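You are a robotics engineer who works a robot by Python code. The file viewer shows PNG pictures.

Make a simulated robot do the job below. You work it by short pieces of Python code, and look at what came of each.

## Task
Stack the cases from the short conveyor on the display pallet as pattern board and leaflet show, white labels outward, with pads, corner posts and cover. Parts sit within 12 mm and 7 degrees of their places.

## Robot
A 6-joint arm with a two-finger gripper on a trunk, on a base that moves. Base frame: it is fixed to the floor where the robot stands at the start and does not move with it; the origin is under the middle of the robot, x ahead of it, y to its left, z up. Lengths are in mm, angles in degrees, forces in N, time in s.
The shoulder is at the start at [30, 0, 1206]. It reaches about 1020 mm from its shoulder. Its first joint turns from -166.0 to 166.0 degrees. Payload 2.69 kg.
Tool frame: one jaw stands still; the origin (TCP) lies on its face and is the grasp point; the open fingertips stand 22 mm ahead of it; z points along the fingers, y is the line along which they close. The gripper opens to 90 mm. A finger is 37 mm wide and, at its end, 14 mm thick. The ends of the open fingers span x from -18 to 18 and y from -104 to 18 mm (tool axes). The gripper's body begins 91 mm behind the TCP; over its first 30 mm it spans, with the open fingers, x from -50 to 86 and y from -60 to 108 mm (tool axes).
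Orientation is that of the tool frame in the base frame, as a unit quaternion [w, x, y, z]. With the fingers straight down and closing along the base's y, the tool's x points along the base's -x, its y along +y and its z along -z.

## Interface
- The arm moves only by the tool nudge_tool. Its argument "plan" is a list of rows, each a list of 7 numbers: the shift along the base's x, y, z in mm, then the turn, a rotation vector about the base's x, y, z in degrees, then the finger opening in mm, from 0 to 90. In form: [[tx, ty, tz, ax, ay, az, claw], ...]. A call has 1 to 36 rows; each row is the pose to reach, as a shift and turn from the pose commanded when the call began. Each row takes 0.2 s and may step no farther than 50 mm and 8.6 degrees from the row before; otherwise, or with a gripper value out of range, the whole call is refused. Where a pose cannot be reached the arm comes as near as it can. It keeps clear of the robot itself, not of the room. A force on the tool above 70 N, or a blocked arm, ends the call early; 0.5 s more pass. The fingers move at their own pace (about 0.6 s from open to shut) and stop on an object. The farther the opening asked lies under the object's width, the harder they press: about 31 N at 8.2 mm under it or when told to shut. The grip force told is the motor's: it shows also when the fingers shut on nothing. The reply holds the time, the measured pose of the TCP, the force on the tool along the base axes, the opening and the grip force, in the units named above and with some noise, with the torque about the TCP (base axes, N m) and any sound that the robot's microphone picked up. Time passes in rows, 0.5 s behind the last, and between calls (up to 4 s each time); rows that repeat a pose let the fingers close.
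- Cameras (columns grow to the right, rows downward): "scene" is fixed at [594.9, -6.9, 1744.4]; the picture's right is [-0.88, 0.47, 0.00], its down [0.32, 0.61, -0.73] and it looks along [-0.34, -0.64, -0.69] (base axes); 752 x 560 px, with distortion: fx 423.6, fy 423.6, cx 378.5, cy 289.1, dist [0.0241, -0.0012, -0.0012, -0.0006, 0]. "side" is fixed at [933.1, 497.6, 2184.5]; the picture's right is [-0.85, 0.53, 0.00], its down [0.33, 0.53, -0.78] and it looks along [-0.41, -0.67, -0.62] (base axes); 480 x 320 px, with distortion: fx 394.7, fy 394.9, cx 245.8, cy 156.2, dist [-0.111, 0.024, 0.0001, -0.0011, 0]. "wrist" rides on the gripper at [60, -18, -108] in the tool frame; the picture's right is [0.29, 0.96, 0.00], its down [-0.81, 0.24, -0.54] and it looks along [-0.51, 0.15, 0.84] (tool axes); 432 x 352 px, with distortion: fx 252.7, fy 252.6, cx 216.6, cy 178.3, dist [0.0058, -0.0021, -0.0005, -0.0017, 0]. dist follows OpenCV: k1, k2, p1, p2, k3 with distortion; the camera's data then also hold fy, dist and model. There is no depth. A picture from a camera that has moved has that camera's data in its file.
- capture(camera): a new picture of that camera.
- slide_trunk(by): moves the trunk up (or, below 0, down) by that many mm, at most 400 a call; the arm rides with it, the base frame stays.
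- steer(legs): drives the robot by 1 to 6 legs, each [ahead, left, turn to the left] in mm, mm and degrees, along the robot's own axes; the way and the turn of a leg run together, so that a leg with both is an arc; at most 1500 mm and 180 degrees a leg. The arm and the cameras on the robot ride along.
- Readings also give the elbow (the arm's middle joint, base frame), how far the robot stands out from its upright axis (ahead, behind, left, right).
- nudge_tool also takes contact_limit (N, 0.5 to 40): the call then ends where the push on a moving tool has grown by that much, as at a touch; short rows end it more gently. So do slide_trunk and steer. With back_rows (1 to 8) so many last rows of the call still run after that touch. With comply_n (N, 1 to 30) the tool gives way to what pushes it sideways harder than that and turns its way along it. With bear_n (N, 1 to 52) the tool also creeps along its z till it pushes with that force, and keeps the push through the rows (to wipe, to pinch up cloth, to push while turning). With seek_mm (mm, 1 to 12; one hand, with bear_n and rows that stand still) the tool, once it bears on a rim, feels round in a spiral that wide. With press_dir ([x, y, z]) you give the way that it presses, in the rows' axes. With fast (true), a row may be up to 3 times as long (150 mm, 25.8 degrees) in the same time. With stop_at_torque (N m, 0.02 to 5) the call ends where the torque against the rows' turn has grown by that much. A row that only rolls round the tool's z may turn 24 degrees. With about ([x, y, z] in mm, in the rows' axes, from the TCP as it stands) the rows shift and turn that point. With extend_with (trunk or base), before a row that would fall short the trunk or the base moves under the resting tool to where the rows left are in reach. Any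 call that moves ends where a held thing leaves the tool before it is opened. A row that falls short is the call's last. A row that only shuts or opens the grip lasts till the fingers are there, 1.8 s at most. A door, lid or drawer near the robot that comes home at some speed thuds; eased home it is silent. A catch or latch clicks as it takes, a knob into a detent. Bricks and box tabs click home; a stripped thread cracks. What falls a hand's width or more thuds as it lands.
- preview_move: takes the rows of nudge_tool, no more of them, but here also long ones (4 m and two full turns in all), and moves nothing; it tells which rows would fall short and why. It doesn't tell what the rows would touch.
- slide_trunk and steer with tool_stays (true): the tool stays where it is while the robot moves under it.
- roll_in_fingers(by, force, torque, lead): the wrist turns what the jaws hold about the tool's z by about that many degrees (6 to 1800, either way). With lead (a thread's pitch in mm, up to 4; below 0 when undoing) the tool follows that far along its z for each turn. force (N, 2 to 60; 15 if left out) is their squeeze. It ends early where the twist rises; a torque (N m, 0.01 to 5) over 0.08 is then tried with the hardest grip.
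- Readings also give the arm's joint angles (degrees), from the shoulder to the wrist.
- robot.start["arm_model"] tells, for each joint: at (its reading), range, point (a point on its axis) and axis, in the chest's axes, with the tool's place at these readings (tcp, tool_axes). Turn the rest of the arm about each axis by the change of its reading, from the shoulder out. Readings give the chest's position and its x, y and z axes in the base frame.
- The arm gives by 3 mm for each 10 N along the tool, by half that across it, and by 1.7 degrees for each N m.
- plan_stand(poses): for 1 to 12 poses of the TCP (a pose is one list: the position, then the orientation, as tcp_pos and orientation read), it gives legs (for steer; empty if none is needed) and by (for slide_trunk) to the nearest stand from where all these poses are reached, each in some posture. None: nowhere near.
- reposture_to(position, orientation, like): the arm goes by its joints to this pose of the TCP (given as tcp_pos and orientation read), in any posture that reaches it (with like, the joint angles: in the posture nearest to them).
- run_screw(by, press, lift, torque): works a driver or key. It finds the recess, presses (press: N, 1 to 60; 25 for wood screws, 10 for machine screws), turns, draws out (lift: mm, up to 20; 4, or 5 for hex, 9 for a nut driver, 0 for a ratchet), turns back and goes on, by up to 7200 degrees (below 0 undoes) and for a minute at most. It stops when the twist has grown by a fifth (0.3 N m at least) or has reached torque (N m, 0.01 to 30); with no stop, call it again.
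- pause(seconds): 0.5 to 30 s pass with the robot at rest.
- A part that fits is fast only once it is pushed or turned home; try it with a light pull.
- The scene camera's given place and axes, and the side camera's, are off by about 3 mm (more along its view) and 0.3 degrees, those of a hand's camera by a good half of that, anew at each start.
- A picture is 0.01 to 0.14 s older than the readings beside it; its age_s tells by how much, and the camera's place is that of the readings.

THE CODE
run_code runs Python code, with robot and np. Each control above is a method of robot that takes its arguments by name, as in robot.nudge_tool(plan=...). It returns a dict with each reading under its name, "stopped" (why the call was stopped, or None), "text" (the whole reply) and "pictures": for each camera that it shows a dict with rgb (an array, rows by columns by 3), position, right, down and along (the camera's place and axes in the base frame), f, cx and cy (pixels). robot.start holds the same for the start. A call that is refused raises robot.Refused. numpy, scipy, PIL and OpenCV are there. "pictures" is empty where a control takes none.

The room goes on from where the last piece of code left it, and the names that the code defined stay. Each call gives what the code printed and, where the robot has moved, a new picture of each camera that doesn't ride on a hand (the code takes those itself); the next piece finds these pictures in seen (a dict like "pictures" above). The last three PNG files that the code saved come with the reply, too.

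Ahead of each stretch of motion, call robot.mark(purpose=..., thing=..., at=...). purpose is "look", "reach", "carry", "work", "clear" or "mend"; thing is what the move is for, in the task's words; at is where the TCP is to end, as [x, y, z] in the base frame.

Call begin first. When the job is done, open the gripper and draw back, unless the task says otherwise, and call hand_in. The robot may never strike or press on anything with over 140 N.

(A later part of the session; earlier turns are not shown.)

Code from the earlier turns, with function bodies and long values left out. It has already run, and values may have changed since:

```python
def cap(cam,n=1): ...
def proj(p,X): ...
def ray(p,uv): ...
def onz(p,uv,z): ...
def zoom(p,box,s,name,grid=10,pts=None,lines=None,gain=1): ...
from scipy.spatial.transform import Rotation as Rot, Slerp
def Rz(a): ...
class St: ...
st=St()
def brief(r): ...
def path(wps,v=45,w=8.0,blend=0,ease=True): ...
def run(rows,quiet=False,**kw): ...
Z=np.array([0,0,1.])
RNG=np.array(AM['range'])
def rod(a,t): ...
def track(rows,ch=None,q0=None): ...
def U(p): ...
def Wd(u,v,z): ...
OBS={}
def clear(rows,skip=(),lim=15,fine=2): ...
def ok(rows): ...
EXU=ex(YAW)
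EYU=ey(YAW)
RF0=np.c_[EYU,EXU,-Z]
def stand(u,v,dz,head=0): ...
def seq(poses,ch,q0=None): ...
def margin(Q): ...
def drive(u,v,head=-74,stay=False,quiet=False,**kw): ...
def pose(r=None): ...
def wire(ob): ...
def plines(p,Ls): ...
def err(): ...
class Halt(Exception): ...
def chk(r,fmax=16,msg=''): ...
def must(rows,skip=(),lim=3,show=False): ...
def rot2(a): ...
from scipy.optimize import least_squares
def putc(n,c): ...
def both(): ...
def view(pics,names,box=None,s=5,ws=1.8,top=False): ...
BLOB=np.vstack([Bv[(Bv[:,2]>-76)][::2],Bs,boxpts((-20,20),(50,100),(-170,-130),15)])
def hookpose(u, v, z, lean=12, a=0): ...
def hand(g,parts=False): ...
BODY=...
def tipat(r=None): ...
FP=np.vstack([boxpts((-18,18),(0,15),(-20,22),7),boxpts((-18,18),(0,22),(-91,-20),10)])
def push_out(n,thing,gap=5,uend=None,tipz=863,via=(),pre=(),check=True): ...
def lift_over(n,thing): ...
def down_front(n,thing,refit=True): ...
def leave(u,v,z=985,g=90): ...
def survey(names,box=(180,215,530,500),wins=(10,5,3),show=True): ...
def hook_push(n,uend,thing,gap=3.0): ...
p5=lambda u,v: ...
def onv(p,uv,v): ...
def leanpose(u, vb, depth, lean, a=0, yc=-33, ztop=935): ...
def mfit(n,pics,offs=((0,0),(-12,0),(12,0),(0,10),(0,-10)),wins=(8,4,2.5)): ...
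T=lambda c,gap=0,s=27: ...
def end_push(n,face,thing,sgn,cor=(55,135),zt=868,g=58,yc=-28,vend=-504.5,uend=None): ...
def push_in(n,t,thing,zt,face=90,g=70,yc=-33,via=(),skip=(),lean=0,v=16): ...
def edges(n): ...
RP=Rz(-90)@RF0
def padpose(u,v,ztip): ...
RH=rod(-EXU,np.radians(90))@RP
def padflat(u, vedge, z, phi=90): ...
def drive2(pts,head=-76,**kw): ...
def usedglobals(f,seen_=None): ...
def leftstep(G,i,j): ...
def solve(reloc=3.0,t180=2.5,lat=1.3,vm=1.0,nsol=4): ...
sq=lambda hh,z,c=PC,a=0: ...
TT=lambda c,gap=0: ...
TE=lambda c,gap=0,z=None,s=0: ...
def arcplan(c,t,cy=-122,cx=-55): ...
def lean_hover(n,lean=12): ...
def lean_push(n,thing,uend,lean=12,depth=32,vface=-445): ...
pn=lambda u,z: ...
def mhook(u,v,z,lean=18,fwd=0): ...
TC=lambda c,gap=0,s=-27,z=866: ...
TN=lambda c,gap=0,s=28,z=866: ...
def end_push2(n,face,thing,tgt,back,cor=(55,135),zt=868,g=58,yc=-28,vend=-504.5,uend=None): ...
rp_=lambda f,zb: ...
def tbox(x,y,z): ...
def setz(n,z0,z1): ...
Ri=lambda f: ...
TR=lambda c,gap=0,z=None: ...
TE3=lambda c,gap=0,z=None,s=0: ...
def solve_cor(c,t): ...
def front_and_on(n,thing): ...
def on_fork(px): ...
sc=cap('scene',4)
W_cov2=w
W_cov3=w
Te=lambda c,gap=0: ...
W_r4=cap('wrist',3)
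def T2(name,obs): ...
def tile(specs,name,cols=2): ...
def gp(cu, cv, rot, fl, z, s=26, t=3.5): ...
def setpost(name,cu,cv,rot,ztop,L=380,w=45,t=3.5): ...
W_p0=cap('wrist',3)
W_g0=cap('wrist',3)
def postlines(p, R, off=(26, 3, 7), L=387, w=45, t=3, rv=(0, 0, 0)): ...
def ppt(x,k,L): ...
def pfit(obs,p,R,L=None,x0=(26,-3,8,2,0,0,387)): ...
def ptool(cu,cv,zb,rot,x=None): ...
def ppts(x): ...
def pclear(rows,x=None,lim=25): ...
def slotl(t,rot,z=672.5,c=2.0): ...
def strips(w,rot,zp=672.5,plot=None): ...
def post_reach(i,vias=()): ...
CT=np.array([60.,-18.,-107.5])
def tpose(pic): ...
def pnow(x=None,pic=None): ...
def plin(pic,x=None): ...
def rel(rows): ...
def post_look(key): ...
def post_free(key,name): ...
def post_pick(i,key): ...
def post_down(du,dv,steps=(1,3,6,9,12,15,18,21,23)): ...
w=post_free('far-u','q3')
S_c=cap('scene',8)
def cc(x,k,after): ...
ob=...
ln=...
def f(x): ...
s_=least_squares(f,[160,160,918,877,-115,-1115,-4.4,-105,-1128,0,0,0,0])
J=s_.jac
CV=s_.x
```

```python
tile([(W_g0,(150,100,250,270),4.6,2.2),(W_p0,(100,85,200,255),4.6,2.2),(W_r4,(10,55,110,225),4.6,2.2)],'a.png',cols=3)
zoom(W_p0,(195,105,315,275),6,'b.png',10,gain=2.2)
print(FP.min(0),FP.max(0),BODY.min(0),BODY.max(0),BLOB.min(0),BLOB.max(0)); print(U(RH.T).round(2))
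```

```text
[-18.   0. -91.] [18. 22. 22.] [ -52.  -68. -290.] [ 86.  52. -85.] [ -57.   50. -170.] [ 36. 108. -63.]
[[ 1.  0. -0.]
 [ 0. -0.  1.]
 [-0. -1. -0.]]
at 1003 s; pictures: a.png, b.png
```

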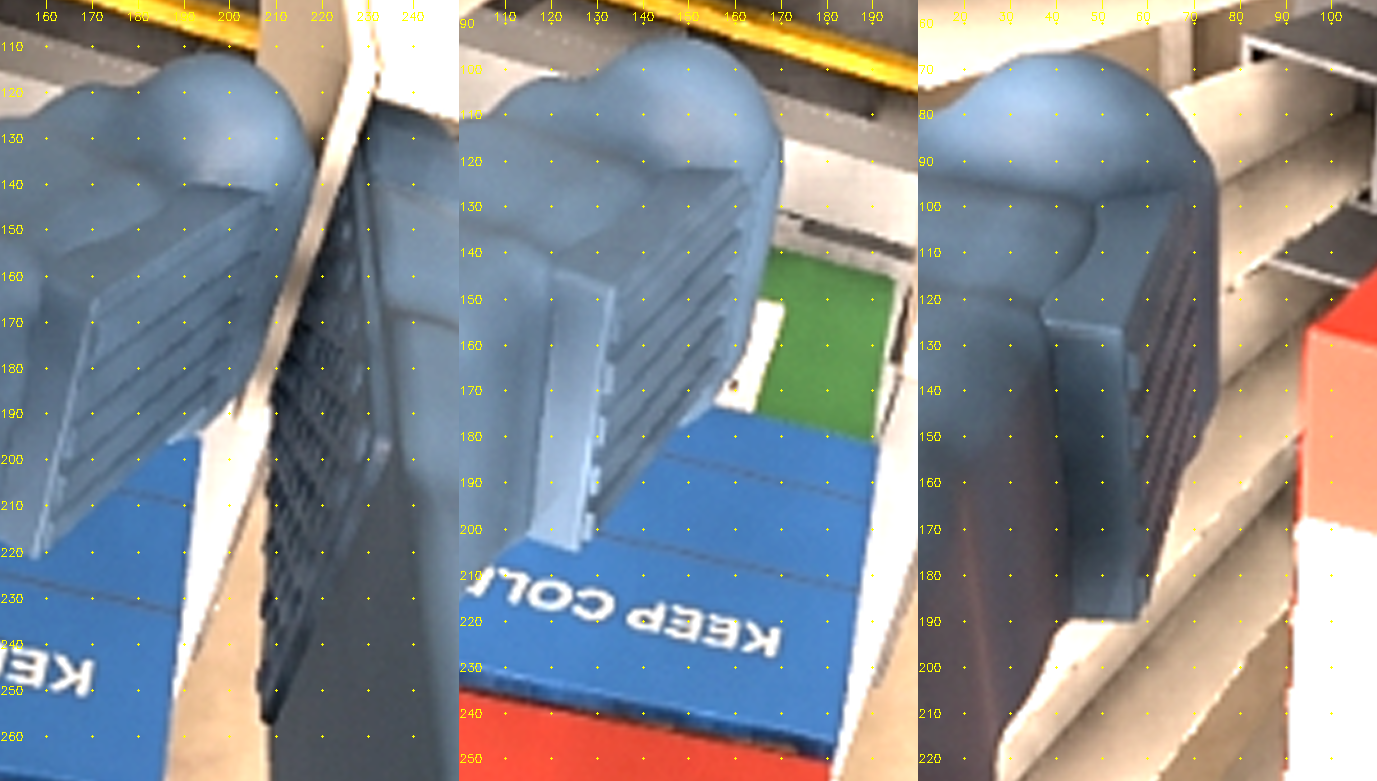

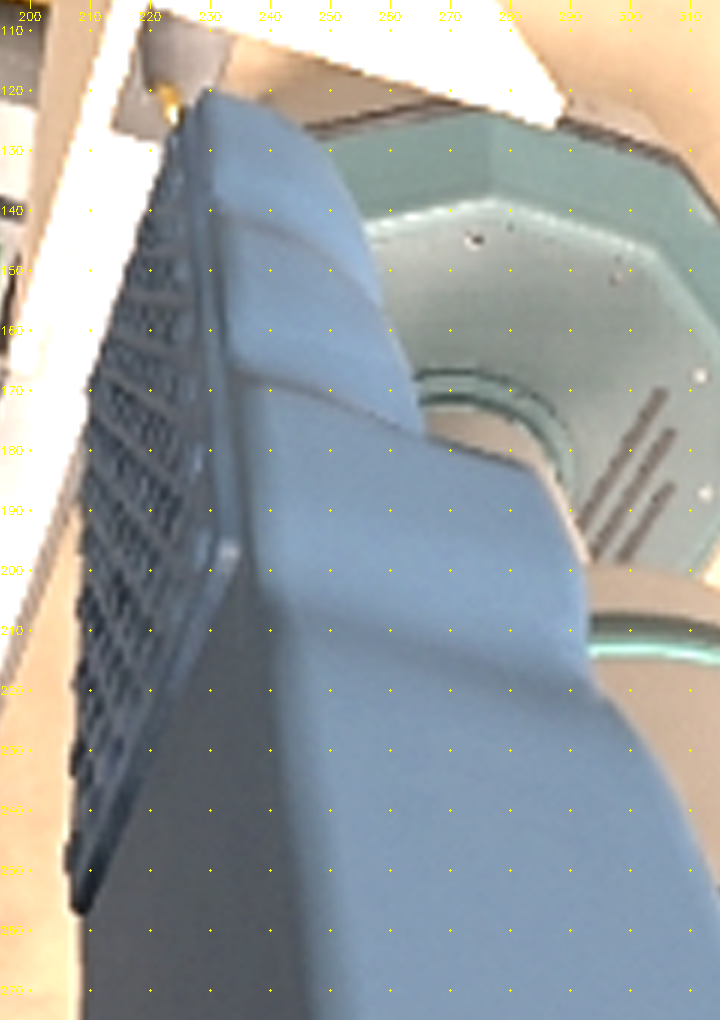

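```python
def tray(pic,uv): 
    d=ray(pic,[uv])[0]; p,R=tpose(pic); return R.T@d
def symm(pic,n_,f_):
    a,b=tray(pic,n_),tray(pic,f_)
    def f(x): 
        return np.r_[np.cross(np.array([x[0],x[1],x[2]])-CT,a),np.cross(np.array([-x[0],x[1],x[2]])-CT,b)]
    s=least_squares(f,[14,0,0]); return s.x,np.abs(s.fun).max()
onx=lambda pic,uv,x:CT+tray(pic,uv)*(x-CT[0])/tray(pic,uv)[0]
for nm,pic,rn,rf,fn in (('F',W_p0,(231,196),(208,256),(225,124)),('3',W_g0,(171,165),(159,221),(208,143)),('26',W_p0,(133.5,147.5),(127,204),(162,122)),('70',W_r4,(55,126.5),(57,189.5),(67,97))):
    x,e=symm(pic,rn,rf); print(nm,'rear',x.round(1),round(e,2),'| with x=13.5: rear',onx(pic,rn,13.5).round(1),'front',onx(pic,fn,13.5).round(1),'| own x: front',onx(pic,fn,x[0]).round(1))
for nm,pic,pts in (('3',W_g0,[(179,119),(196,111.5),(210,116),(217.5,130)]),('26',W_p0,[(131,101),(148,93),(162,98),(170,114)]),('70',W_r4,[(20,76),(42,66),(62,72),(74,90)])):
    D=np.array([tray(pic,q) for q in pts]); c=np.linalg.lstsq(D,np.ones(len(D)),rcond=None)[0]; ca=1/np.linalg.norm(c); c*=ca; al=np.arccos(ca)
    print(nm,[((CT+c*(x-CT[0])/c[0]).round(1).tolist(),round((x-CT[0])/c[0]*np.sin(al),1)) for x in (6,8,10,12)])
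```

```text
F rear [ 14.7   0.8 -41.6] 0.25 | with x=13.5: rear [ 13.5   1.  -39.7] front [13.5  0.9 27.7] | own x: front [14.7  0.4 24.1]
3 rear [ 13.6 -20.5 -30. ] 0.19 | with x=13.5: rear [ 13.5 -20.7 -29.9] front [13.5 -8.  -3.3] | own x: front [13.6 -8.  -3.5]
26 rear [ 13.5 -35.  -24.4] 0.22 | with x=13.5: rear [ 13.5 -35.3 -24.5] front [ 13.5 -30.5   5.8] | own x: front [ 13.5 -30.5   5.9]
70 rear [ 13.7 -61.9 -24.6] 0.11 | with x=13.5: rear [ 13.5 -62.1 -24.1] front [ 13.5 -71.4   3.9] | own x: front [ 13.7 -71.1   3.3]
3 [([6.0, -13.3, 21.4], np.float64(11.7)), ([8.0, -13.4, 16.6], np.float64(11.3)), ([10.0, -13.6, 11.8], np.float64(10.9)), ([12.0, -13.8, 7.1], np.float64(10.4))]
26 [([6.0, -40.6, 29.6], np.float64(11.3)), ([8.0, -39.7, 24.5], np.float64(10.9)), ([10.0, -38.9, 19.4], np.float64(10.5)), ([12.0, -38.1, 14.3], np.float64(10.1))]
70 [([6.0, -89.3, 22.3], np.float64(11.6)), ([8.0, -86.7, 17.5], np.float64(11.2)), ([10.0, -84.0, 12.7], np.float64(10.8)), ([12.0, -81.4, 7.9], np.float64(10.4))]
at 1003 s; pictures: none, as the robot has not moved
```

```python
OBS['cover']=(np.array([CV[4],CV[5],898.9]),np.array([157.,157.,21.2]),CV[6]); OBS['table']=(np.array([-178.5,-1149.,839.]),np.array([662.5,180.5,19.]),0)
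def cpose_t(cu,cv,ztop,yaw,s=-55,zo=13.5,pitch=0,roll=0):
    # tool pose that holds the cover (centre cu,cv; top at ztop at the near edge) by its near skirt, s along the edge
    R=Rz(yaw)@rod(EXU,np.radians(pitch))@rod(EYU,np.radians(roll))@RH
    q=np.array([cu,cv])+rot2(yaw)@np.array([0,157.]); return Wd(q[0],q[1],ztop)+R@np.array([s,0,-zo]),R
print(RNG)
pk=cpose_t(CV[4],CV[5],920,CV[6]); pl=cpose_t(-519.8,-681.3,1036,0); print(U(pk[0]),U(pl[0]))
def interp(P,n=10):
    out=[]
    for (a,A),(b,B) in zip(P[:-1],P[1:]):
        sl=Slerp([0,1],Rot.from_matrix([A,B])); out+=[(a+(b-a)*f,sl(f).as_matrix()) for f in np.linspace(0,1,n+1)[1:]]
    return out
q0=np.array(st.last['joint angles'],float)
for bu in (-50,30,110,190):
  for dz in (-182,-100):
    ch=stand(bu,-171,dz,-76); p_start=st.p+EXU*(bu+614)+Z*(35+dz+182)
    P=[(p_start,st.R),(Wd((bu-170)/2,-800,1060),Rz(0)@RF0),(Wd(-150,-800,1010),rod(-EXU,np.radians(35))@RP),(pk[0]+EYU*60+Z*10,pk[1]),pk]
    Q1=seq(interp(P),ch,q0)
    P2=[pk,(pk[0]+Z*55,pk[1]),cpose_t(-250,-780,1095,0),cpose_t(-519.8,-681.3,1090,0),pl]
    Q2=seq(interp(P2),ch,Q1[-1,:7].copy())
    print(bu,dz,margin(Q1),margin(Q2),Q1[-1,:7].round(0),Q2[-1,:7].round(0))
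```

```text
[[-164.  164.]
 [ -84.  118.]
 [   0.    0.]
 [   2.  147.]
 [-164.  164.]
 [-115.  115.]
 [-172.  172.]]
[-153.3 -938.6  920. ] [-574.8 -510.8 1036. ]
-50 -182 (-11, 4, 8, 0) (-11, 4, 64, 0) [  7.  50.   0. 109. 175.  69. -88.] [ 80.  38.   0. 106.  96.  86. -55.]
-50 -100 (-12, 4, 8, 0) (-12, 4, 71, 0) [  7.  61.   0. 104. 176.  75. -89.] [ 80.  48.   0. 105.  97.  86. -63.]
30 -182 (-2, 4, 15, 0) (-2, 4, 62, 0) [ 16.  51.   0. 105. 166.  67. -84.] [ 81.  46.   0.  89.  95.  85. -46.]
30 -100 (-3, 4, 14, 0) (-3, 4, 69, 0) [ 16.  62.   0. 101. 167.  73. -86.] [ 81.  55.   0.  88.  95.  86. -53.]
110 -182 (7, 4, 21, 0) (7, 4, 60, 0) [ 24.  53.   0.  99. 157.  65. -79.] [ 82.  57.   0.  68.  93.  85. -35.]
110 -100 (6, 4, 19, 0) (6, 4, 66, 0) [ 24.  63.   0.  95. 158.  70. -82.] [ 82.  64.   0.  67.  94.  85. -41.]
190 -182 (16, 4, 27, 0) (16, 4, 58, 0) [ 31.  57.   0.  91. 148.  61. -73.] [ 83.  73.   0.  33.  92.  85. -16.]
190 -100 (15, 4, 25, 0) (15, 4, 63, 0) [ 31.  66.   0.  86. 149.  66. -76.] [ 83.  81.   0.  31.  92.  85. -21.]
at 1003 s; pictures: none, as the robot has not moved
```

```python
robot.mark(purpose='clear',thing='corner post',at=list(map(float,st.p+Z*45)))
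rows=path([(st.p+Z*45,st.R,30)],v=30); must(rows,lim=1,show=True); r=run(rows,quiet=True); chk(r,4)
robot.mark(purpose='reach',thing='cover',at=list(map(float,pk[0])))
r=drive(128,-171,-76)
W_c4=cap('wrist',3); S_c2=cap('scene',8); D_c2=cap('side',8)
for um,pm in ((-200,35),(-260,35),(-260,50)):
    rows=path([(Wd(-70,-770,1075),Rz(-15)@RF0,45),(Wd(um,-760,1010),rod(-EXU,np.radians(pm))@RP,56),(pk[0]+EYU*75+Z*12,pk[1],56),(pk[0]+EYU*36+Z*4,pk[1],56)],v=42,w=7.5,blend=1.5)
    T=track(rows); print(len(rows),margin(T),np.abs(np.diff(T[:,:7],axis=0)).max(0).round(0),ok(rows)[:80],clear(rows,lim=40))
zoom(S_c2,(425,165,605,335),6,'a.png',20,gain=1.15)
```

```text
clear {('10', 'F'): (4.7, 0), ('q3X', 'F'): (16.5, 0), ('q3Y', 'F'): (17.9, 0), ('q3X', 'M'): (16.8, 0), ('q3Y', 'M'): (18.3, 0)}
t 1008.1 tcp [315.2, -766.5, 1102.8] F [-0.1, -0.5, 0.2] M [0.04, 0.0, -0.01] open 30.0 0.1 J [0.1, 32.6, 0.0, 63.7, -0.8, 84.8, -92.5] stop None
  base [ 118.7 -170.2] -75.8 tcp [  91.7 -823.7 1102.8]
35 (9, 4, 26, 0) [ 2.  5.  0.  4. 26. 10. 25.] every row is in reach {('conv', 'M'): (20.0, 34), ('conv', 'body'): (34.0, 34), ('cover', 'F'): (27.6, 34), ('cover', 'M'): (29.7, 34)}
35 (9, 4, 29, 0) [ 3.  5.  0.  5. 24. 10. 22.] every row is in reach {('conv', 'M'): (20.0, 34), ('conv', 'body'): (34.0, 34), ('cover', 'F'): (27.6, 34), ('cover', 'M'): (29.7, 34)}
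34 (9, 4, 34, 0) [ 3.  5.  0.  4. 19.  9. 17.] every row is in reach {('conv', 'M'): (20.0, 33), ('conv', 'body'): (34.0, 33), ('cover', 'F'): (27.6, 33), ('cover', 'M'): (29.7, 33)}
at 1008 s; pictures: scene, side, a.png
```

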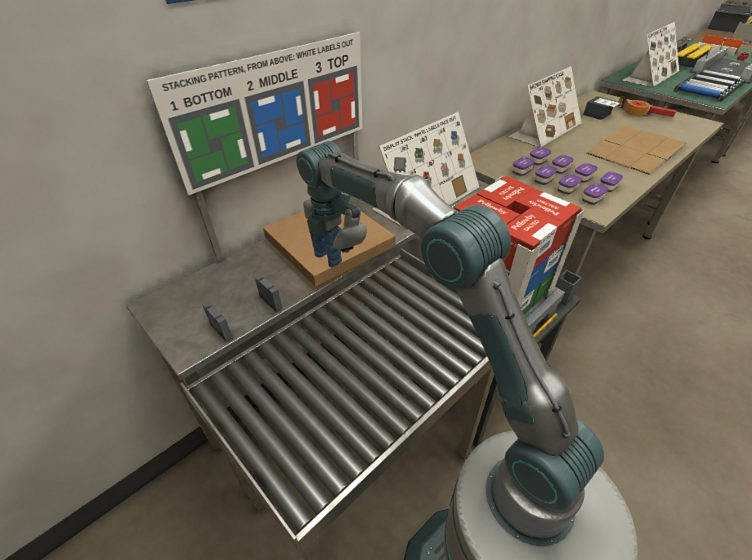

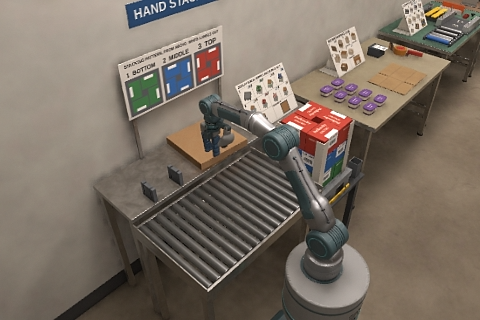

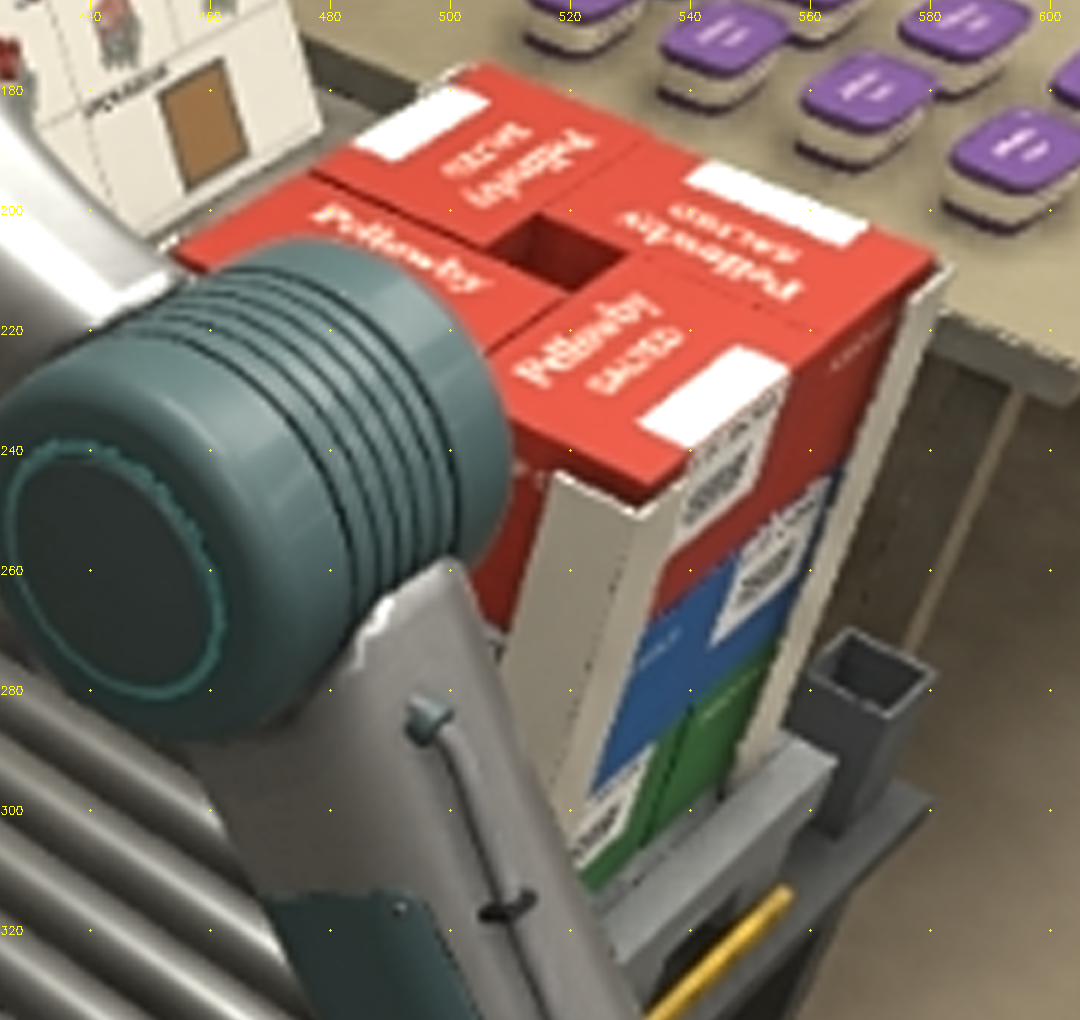

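```python
rows=path([(Wd(-70,-770,1075),Rz(-15)@RF0,45),(Wd(-225,-770,1005),rod(-EXU,np.radians(50))@RP,50),(pk[0]+EYU*75+Z*12,pk[1],50),(pk[0]-pk[1][:,2]*32+Z*4,pk[1],50)],v=42,w=7.5,blend=1.5)
must(rows,lim=5,show=True); print(margin(track(rows)))
r=run(rows,quiet=True); brief(r); chk(r,4); print(U(err()))
w=cap('wrist',4); s2=cap('scene',5); W_c5=w
Ls=wire(OBS['cover'])+[np.array([Wd(-400,-968.5,858),Wd(100,-968.5,858)])]
zoom(w,(0,0,432,352),3,'a.png',20,lines=plines(w,Ls),gain=1.3); zoom(s2,(300,200,460,320),7,'b.png',20,gain=1.2)
```

```text
clear {}
(9, 4, 32, 0)
t 1015.3 tcp [102.2, -913.2, 925.0] F [0.3, -0.1, -0.2] M [-0.05, 0.02, -0.02] open 49.4 0.1 J [25.8, 50.5, 0.0, 104.8, 155.4, 67.2, -80.0] stop None
[ 3.1 -0.7 -1. ]
at 1015 s; pictures: scene, side, a.png, b.png
```

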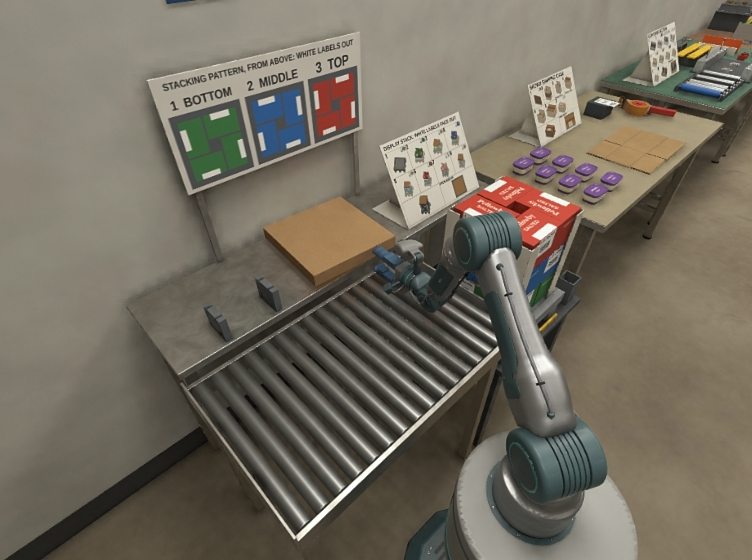

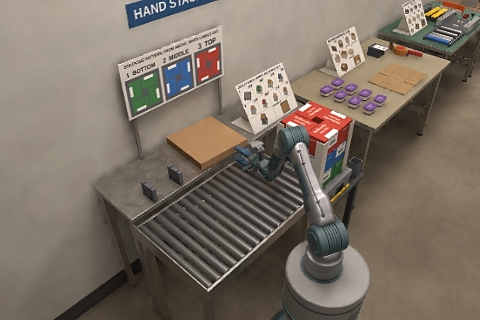

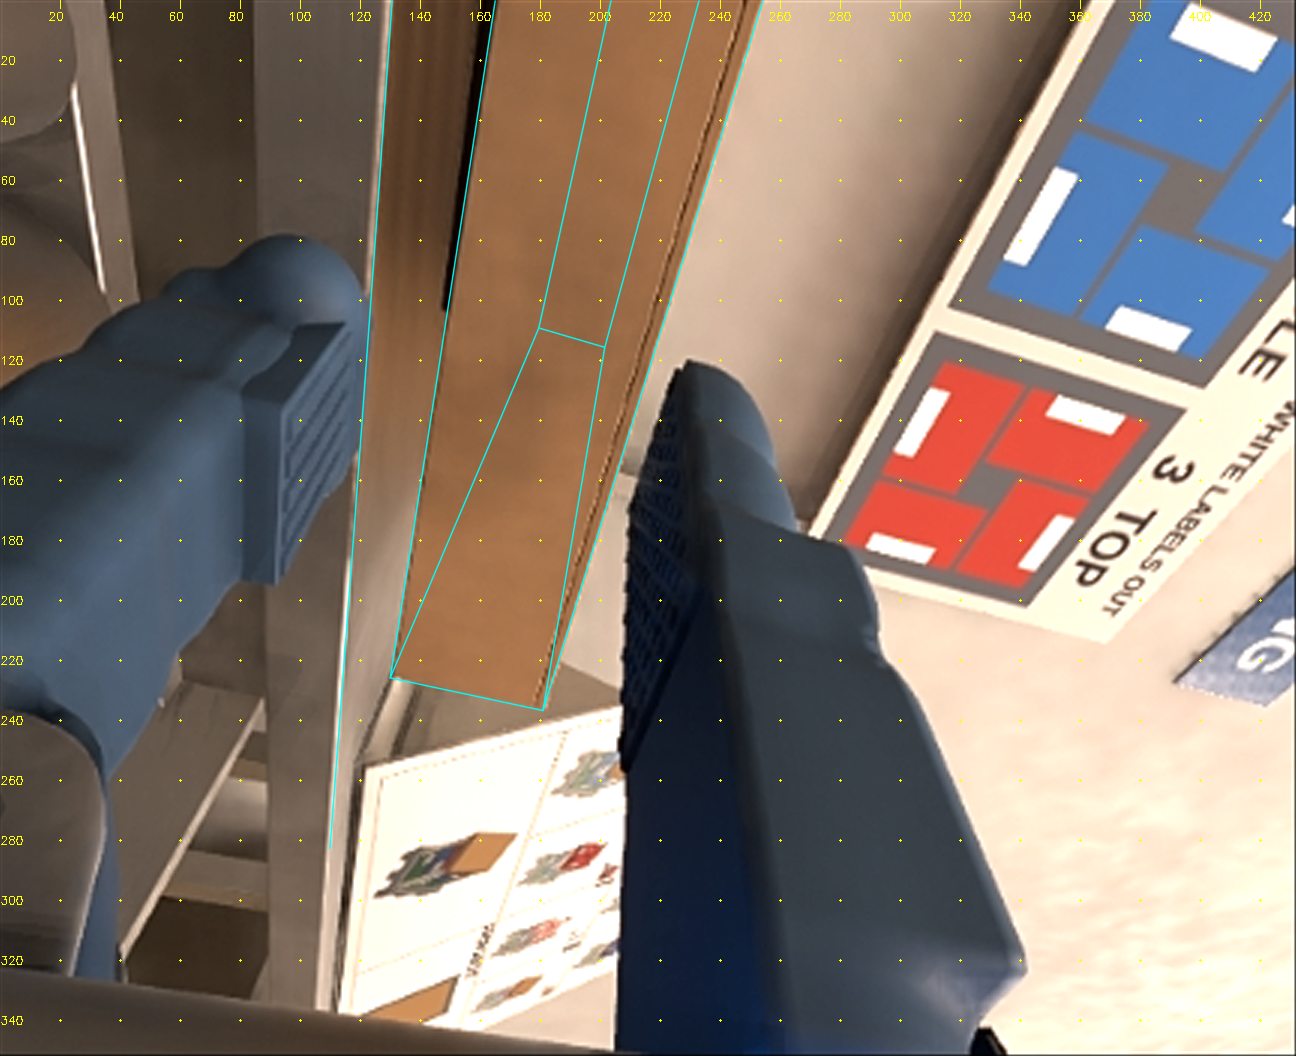

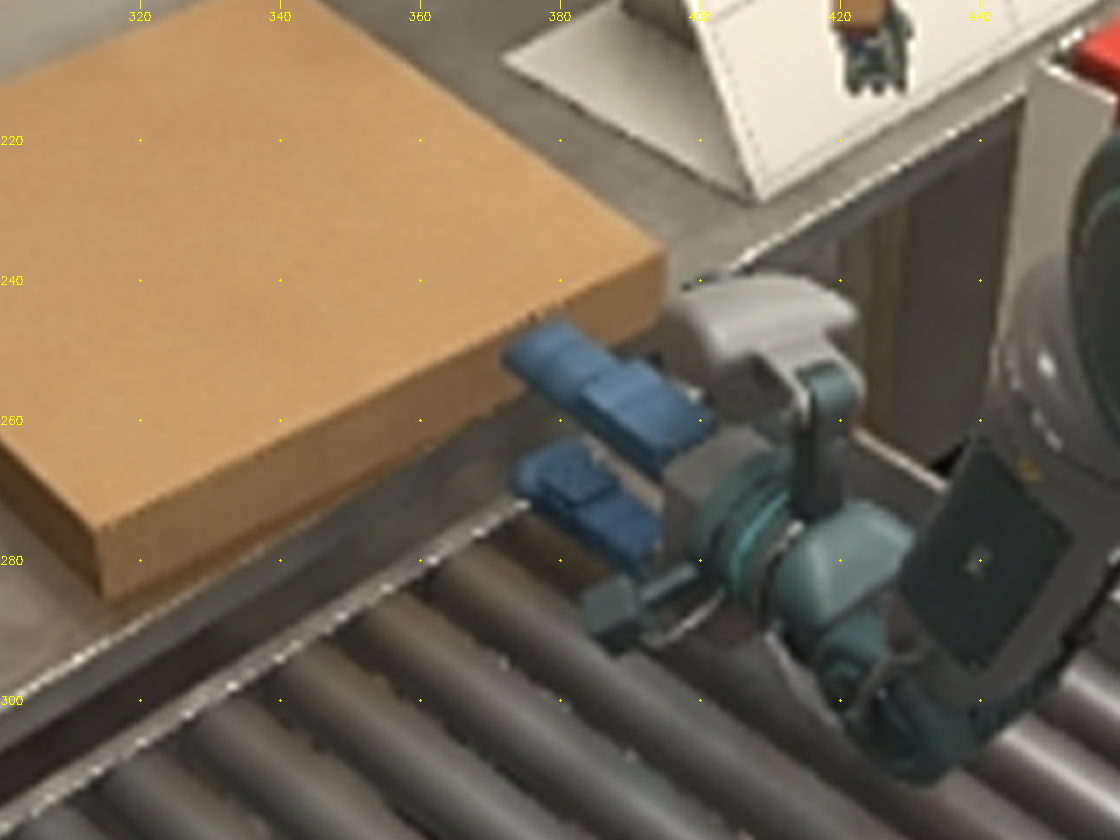

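```python
pk=cpose_t(CV[4],CV[5],920,CV[6],s=-57,zo=13.0); e=st.p-(pose()[0]+tpose(w)[0])/2; print(U(e)); e=e*.6; tz=pk[1][:,2]
rows=[(pk[0]+e-tz*d+Z*2.8,pk[1],48) for d in (27,21,15,10,5,2,0)]
r=run(rows,quiet=True,contact_limit=2.5); brief(r); print(U(r['tcp_pos']),U(pk[0]))
w=cap('wrist',4); W_c6=w; p_,R_=tpose(w); print(U(p_))
zoom(w,(60,0,300,300),3.6,'a.png',20,lines=plines(w,Ls),gain=1.4)
print('cover face in tool z',(R_.T@(cc(CV,(-1,1,1),1)-p_)).round(1),(R_.T@(cc(CV,(1,1,1),1)-p_)).round(1))
```

```text
[ 3.7 -0.8  0.3]
t 1017.7 tcp [111.8, -944.7, 922.4] F [0.1, 0.1, 0.4] M [0.02, -0.02, 0.01] open 48.4 0.2 J [24.2, 53.0, 0.0, 98.7, 156.5, 63.9, -79.3] stop None
[-152.9 -938.9  922.4] [-155.3 -938.9  920. ]
[-155.4 -938.7  920.5]
cover face in tool z [-100.    -0.6   13.6] [214.2  -0.   13.6]
at 1018 s; pictures: scene, side, a.png
```

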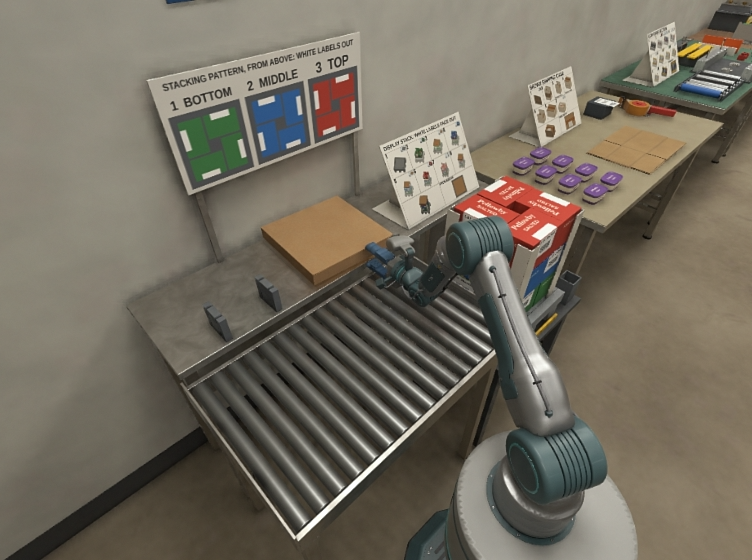

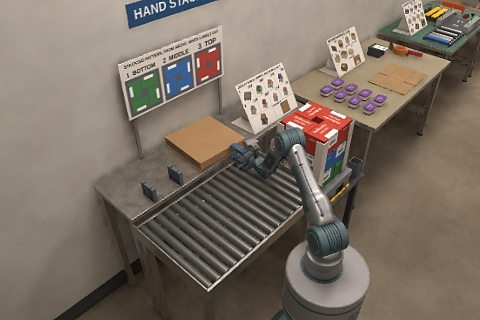

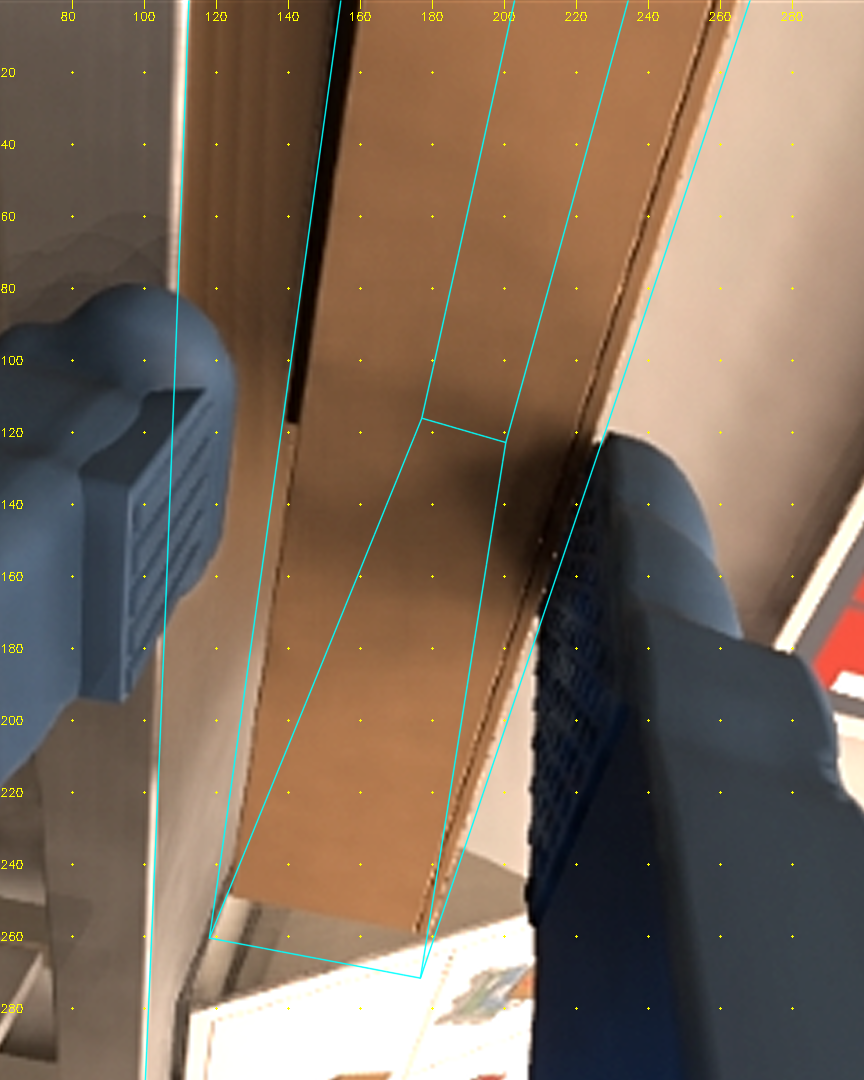

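```python
s2=cap('scene',8); W_c6=w
zoom(s2,(255,190,405,295),10,'a.png',10,gain=1.3); tile([(w,(110,230,200,280),10,1.5),(w,(120,90,260,170),6.4,2.0)],'b.png',cols=1)
print('support corner',U(onz(w,[(139.5,117.5)],858)),U(onz(W_c5,[(147,104)],858)))
```

```text
support corner [[ -198.1 -1049.1   858. ]] [[ -197.7 -1048.8   858. ]]
at 1018 s; pictures: a.png, b.png
```

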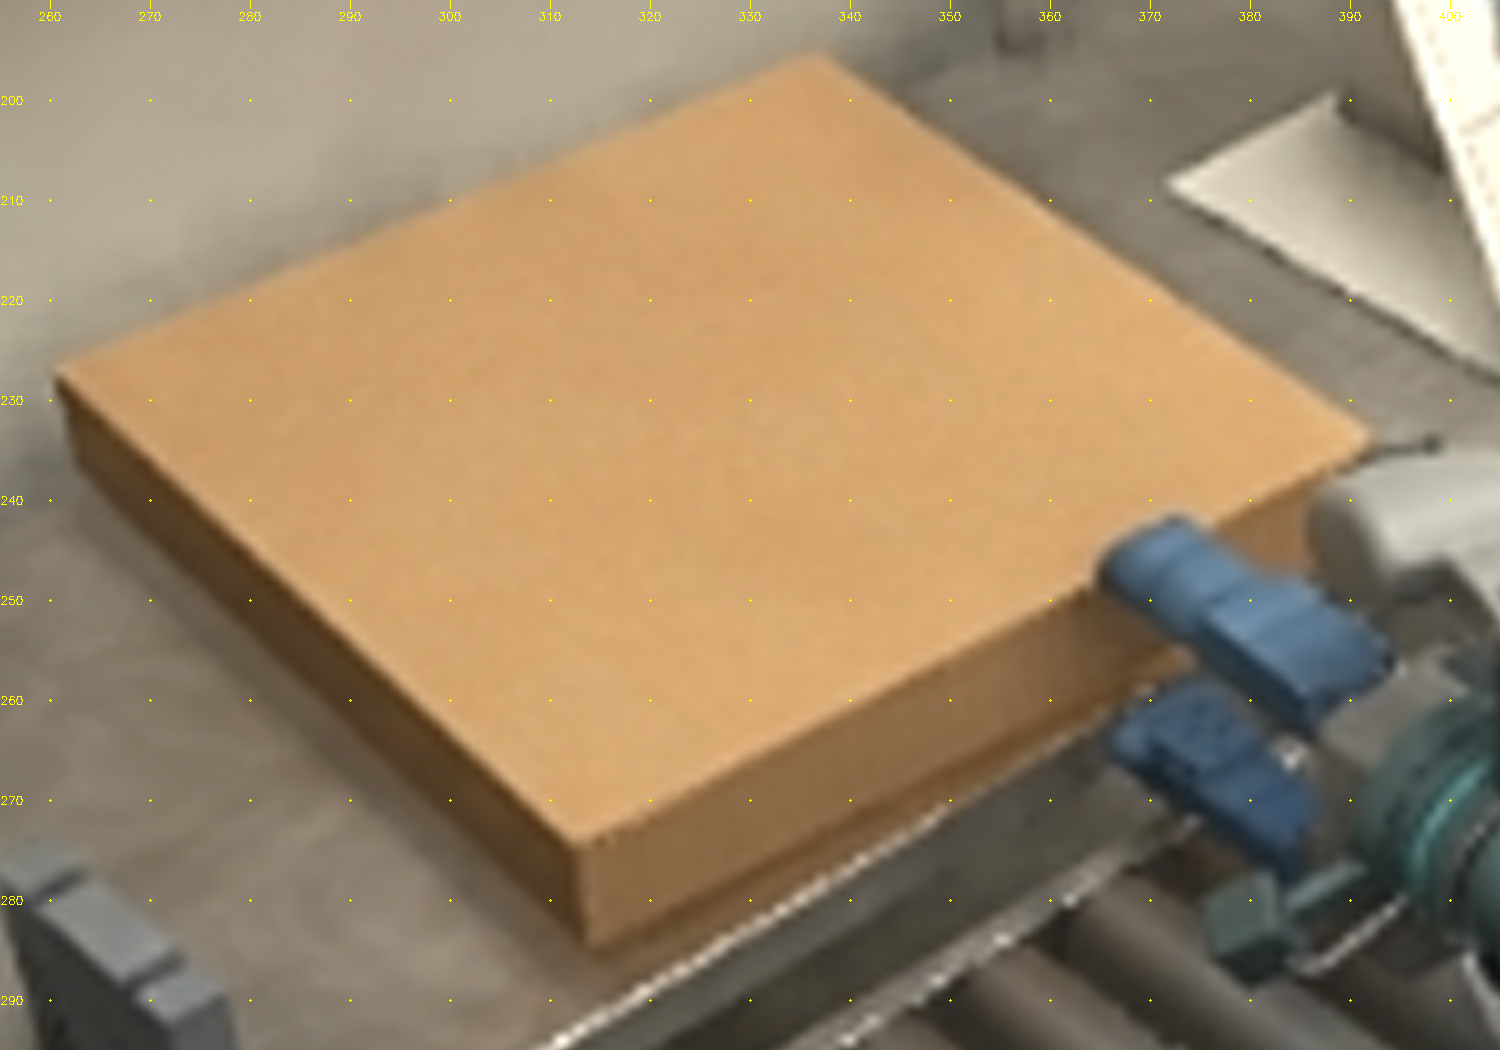

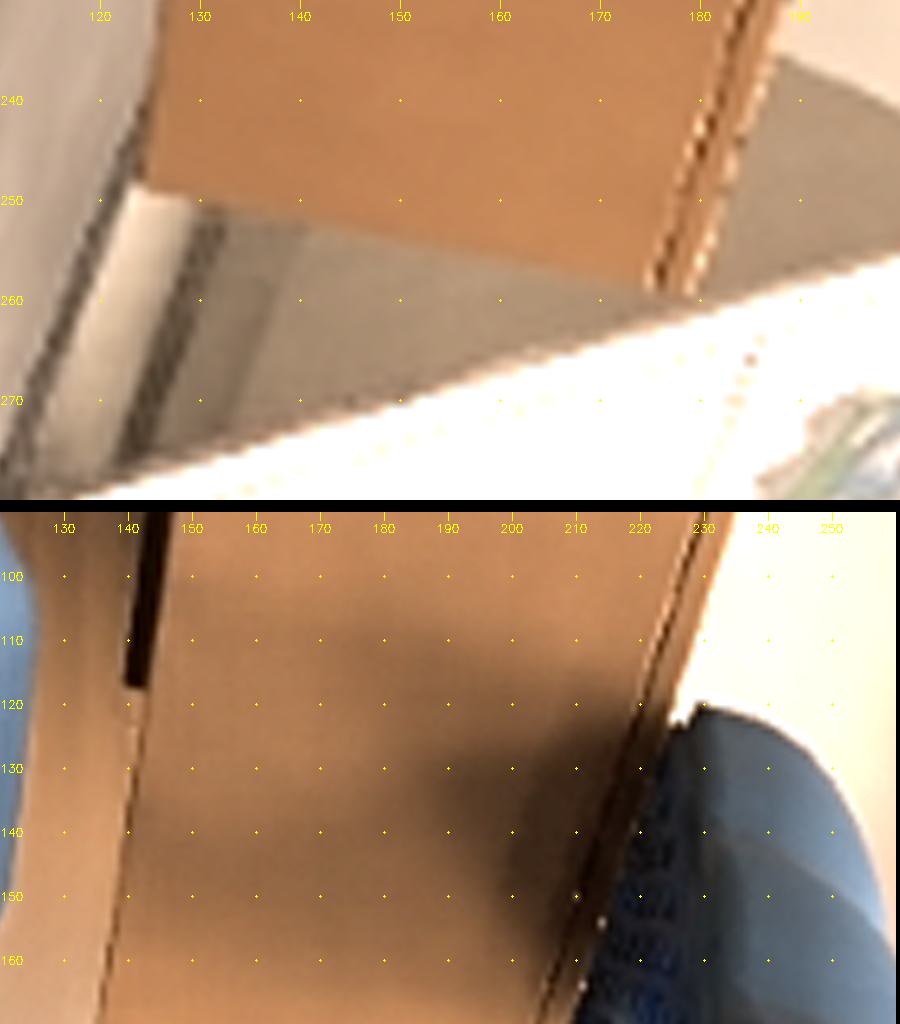

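```python
SB=CV[10:13].copy()
def cfit(ob,ln,x0,free=3):
    # x: cu,cv,yaw,(ztop,pitch,roll)
    def pt(x,k):
        x=np.r_[x,x0[len(x):]]; R=Rz(x[2])@rod(np.array([1.,0,0]),np.radians(x[4]))@rod(np.array([0,1.,0]),np.radians(x[5]))
        return Wd(*(np.array([x[0],x[1],x[3]])+R@np.array([k[0]*157,k[1]*157,0 if k[2] else -42.4])))
    def f(x):
        R=[proj(pic,pt(x,k)+(Wd(*SB) if pic['f']>400 else 0))[0]-uv for pic,k,uv in ob]
        for pic,k1,k2,pts in ln:
            nrm=np.cross(pt(x,k1)-pic['position'],pt(x,k2)-pic['position']); nrm/=np.linalg.norm(nrm); R.append(ray(pic,pts)@nrm*pic['f'])
        return np.concatenate(R)
    s=least_squares(f,x0[:free]); x=np.r_[s.x,x0[free:]]; print('  cover',x.round(2),'res',f(s.x).round(1)); return x,(lambda k:pt(x,k))
x,pt=cfit([(s2,(1,-1,1),(260.2,226.8)),(s2,(-1,-1,1),(336.7,194.7)),(s2,(-1,1,1),(392.6,233.7)),(s2,(1,1,1),(312.7,274.3)),(s2,(1,1,0),(314,285.2)),(w,(-1,1,0),(124.3,248.8)),(w,(-1,1,1),(179,259.5))],
  [(w,(-1,1,1),(1,1,1),[(234.8,90),(224.7,121)]),(w,(-1,1,0),(1,1,0),[(146.8,90),(142.8,118),(135.7,168)])],np.array([-113,-1120,-4,920.1,0,0]),free=4)
CX=x; OBS['cover']=(np.array([x[0],x[1],x[3]-21.2]),np.array([157.,157.,21.2]),x[2])
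for k in ((-1,1,1),(1,1,1),(-1,1,0)): print(U(pt(k)),(R_.T@(pt(k)-p_)).round(1))
print(U(p_),U(st.p),U(R_.T).round(3))
```

```text
cover [ -113.2 -1122.8    -4.1   920.3     0.      0. ] res [ 0.2 -0.3 -0.   0.2  0.4 -0.2  0.1 -0.2  0.3 -0.5 -0.7 -0.4 -0.3 -0.2 -0.6 -0.3 -0.   0.   0.2]
[-258.5 -955.   920.3] [-101.2   -0.4   25.5]
[  54.7 -977.5  920.3] [212.7   0.1  19.7]
[-258.5 -955.   877.9] [-101.1  -42.8   25.5]
[-155.4 -938.7  920.5] [-153.1 -939.4  923. ] [[ 1.  -0.1 -0. ]
 [ 0.  -0.   1. ]
 [-0.1 -1.  -0. ]]
at 1018 s; pictures: none, as the robot has not moved
```

```python
MC=np.array([(3,-13.7,10.1),(26.4,-38.6,17.6),(48.4,-61.3,17.3),(69.6,-83,11)])
mcyl=lambda g:np.array([0,np.interp(g,MC[:,0],MC[:,1]),np.polyval(np.polyfit(MC[:,0],MC[:,2],2),g)])
def tips(pic,g):
    p,R=tpose(pic); print('  F tip',U(p+R@np.array([0,0,23.5])),'M cyl',U(p+R@mcyl(g)),'pitch %.1f'%np.degrees(np.arcsin(-R[2,2])))
D=np.array([tray(w,q) for q in [(78,86),(98,78.5),(114,83),(124.5,100)]]); c=np.linalg.lstsq(D,np.ones(4),rcond=None)[0]; c/=np.linalg.norm(c); print('cyl seen',CT+c*(10.7-CT[0])/c[0],mcyl(48.4))
tips(w,48.4); eb=st.p-tpose(w)[0]; print(U(eb))
yaw=CX[2]; Ra=Rz(yaw)@rod(EXU,np.radians(-5))@RH; print(U(Ra[:,2]))
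pa=Wd(-156,-959.3,865)-Ra@mcyl(48.4); print(U(pa),U(pa+Ra@np.array([0,0,23.5])))
```

```text
cyl seen [ 10.7 -61.4  15.2] [  0.  -61.3  17.4]
  F tip [-157.5 -962.1  920.5] M cyl [-157.  -956.   859.2] pitch 0.1
[ 2.3 -0.7  2.4]
[-0.1 -1.   0.1]
[-154.4 -936.7  924.5] [-156.1 -960.   926.6]
at 1018 s; pictures: none, as the robot has not moved
```

```python
mcyl=lambda g:np.array([0,np.interp(g,MC[:,0],MC[:,1]),16.3])
Ra=Rz(yaw)@rod(EXU,np.radians(5))@RH
pa=Wd(-156,-959.8,865.3)-Ra@mcyl(48.4); print(U(pa),U(pa+Ra@np.array([0,0,23.5])))
robot.mark(purpose='mend',thing='cover',at=list(map(float,pa)))
ec=eb*np.array([1,1,1]); p1=st.p+Z*6.5+EYU*1.0
sl=Slerp([0,1],Rot.from_matrix([st.R,Ra]))
rows=[(st.p+EYU*1.5+Z*3,st.R,48),(p1,st.R,48)]+[(p1+(pa+ec-p1)*f,sl(f).as_matrix(),48) for f in (.35,.7,1)]
r=run(rows,quiet=True,contact_limit=2.5); brief(r)
w=cap('wrist',4); tips(w,48.4); Ls=wire(OBS['cover'])+[np.array([Wd(-400,-968.5,858),Wd(100,-968.5,858)])]
zoom(w,(60,0,300,300),3.6,'a.png',20,lines=plines(w,Ls),gain=1.6)
```

```text
[-155.2 -948.9  927.8] [-156.9 -972.3  925.7]
t 1019.2 tcp [113.0, -954.6, 929.4] F [0.8, 0.7, 0.0] M [-0.02, 0.03, 0.0] open 48.4 0.1 J [24.2, 50.8, 0.0, 97.2, 153.4, 55.8, -76.4] stop None
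  F tip [-156.4 -973.5  924.7] M cyl [-155.5 -960.9  864.3] pitch 5.1
at 1019 s; pictures: scene, side, a.png
```

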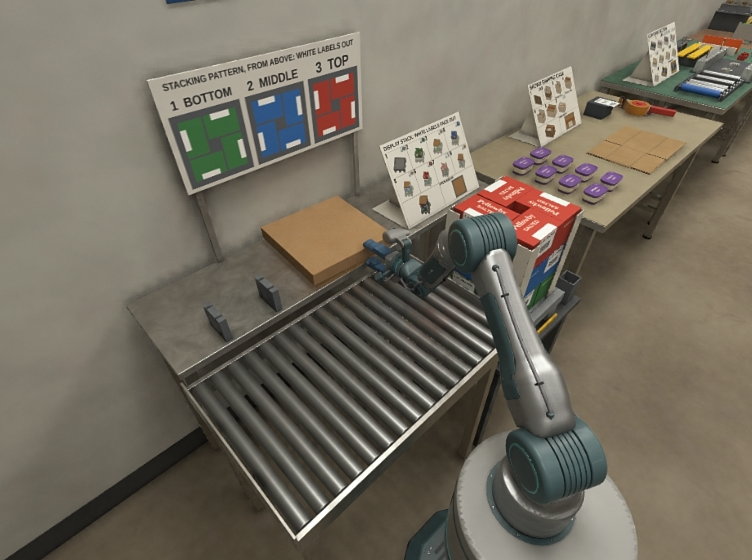

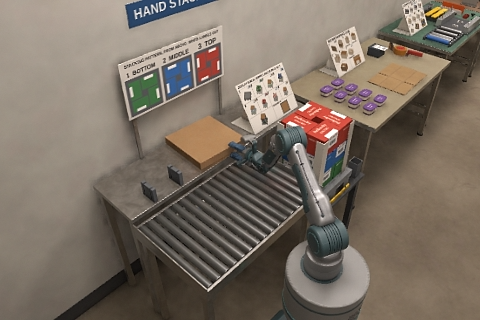

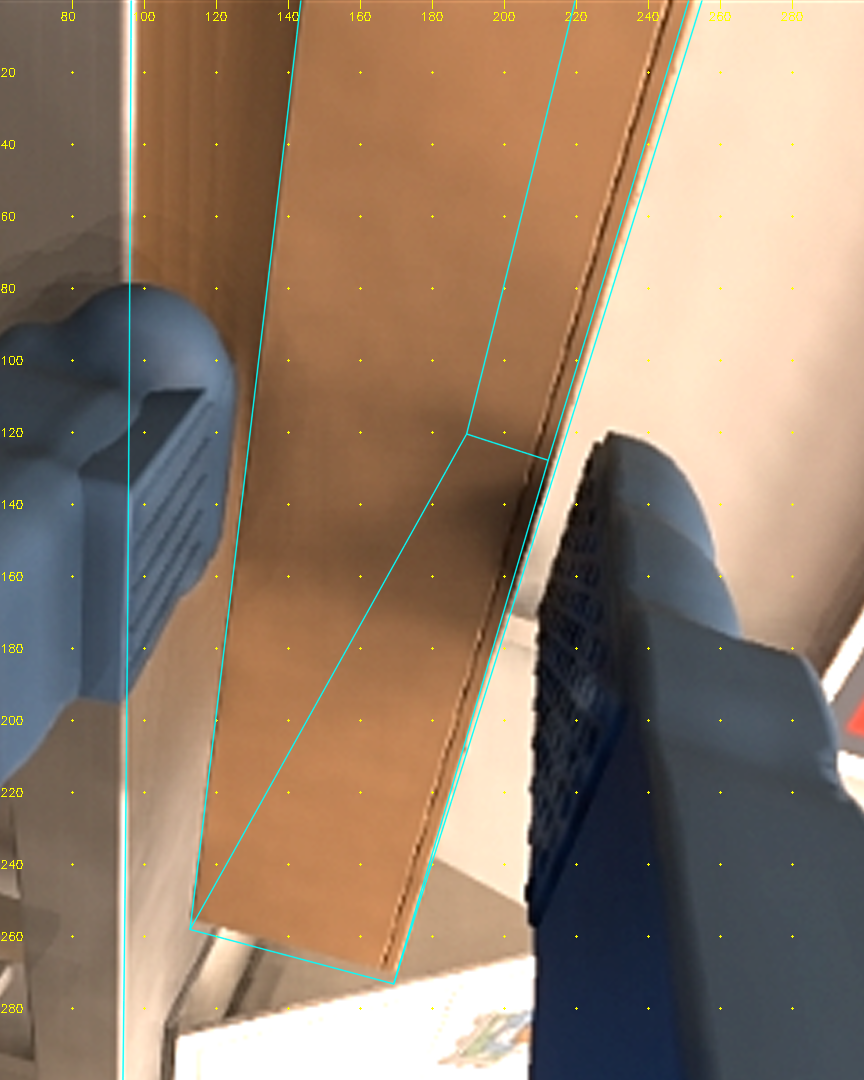

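```python
p0=st.p.copy(); R0=st.R.copy()
r=run([(p0,R0,37),(p0,R0,37)],quiet=True); brief(r); w=cap('wrist',3)
zoom(w,(60,0,300,300),3,'b.png',20,gain=1.6)
if not (38<r['opening']<45 and r['grip_force']>6): raise Halt('grip')
rows=path([(p0+EYU*25-Z*1.5,R0,37)],v=10); r=run(rows,quiet=True); brief(r); chk(r,6)
w=cap('wrist',4); s2=cap('scene',8); tips(w,r['opening'])
zoom(w,(60,0,300,300),3,'c.png',20,gain=1.6); zoom(s2,(255,190,415,300),9,'a.png',10,gain=1.3)
```

```text
t 1020.2 tcp [112.8, -954.8, 929.6] F [0.2, 0.3, 0.4] M [0.01, 0.0, 0.01] open 37.2 0.1 J [24.2, 50.8, 0.0, 97.2, 153.3, 55.7, -76.3] stop None
Traceback (most recent call last):
  File "code274", line 4, in <module>
    if not (38<r['opening']<45 and r['grip_force']>6): raise Halt('grip')
                                                       ^^^^^^^^^^^^^^^^^^
Halt: grip
at 1020 s; pictures: scene, side, b.png
```

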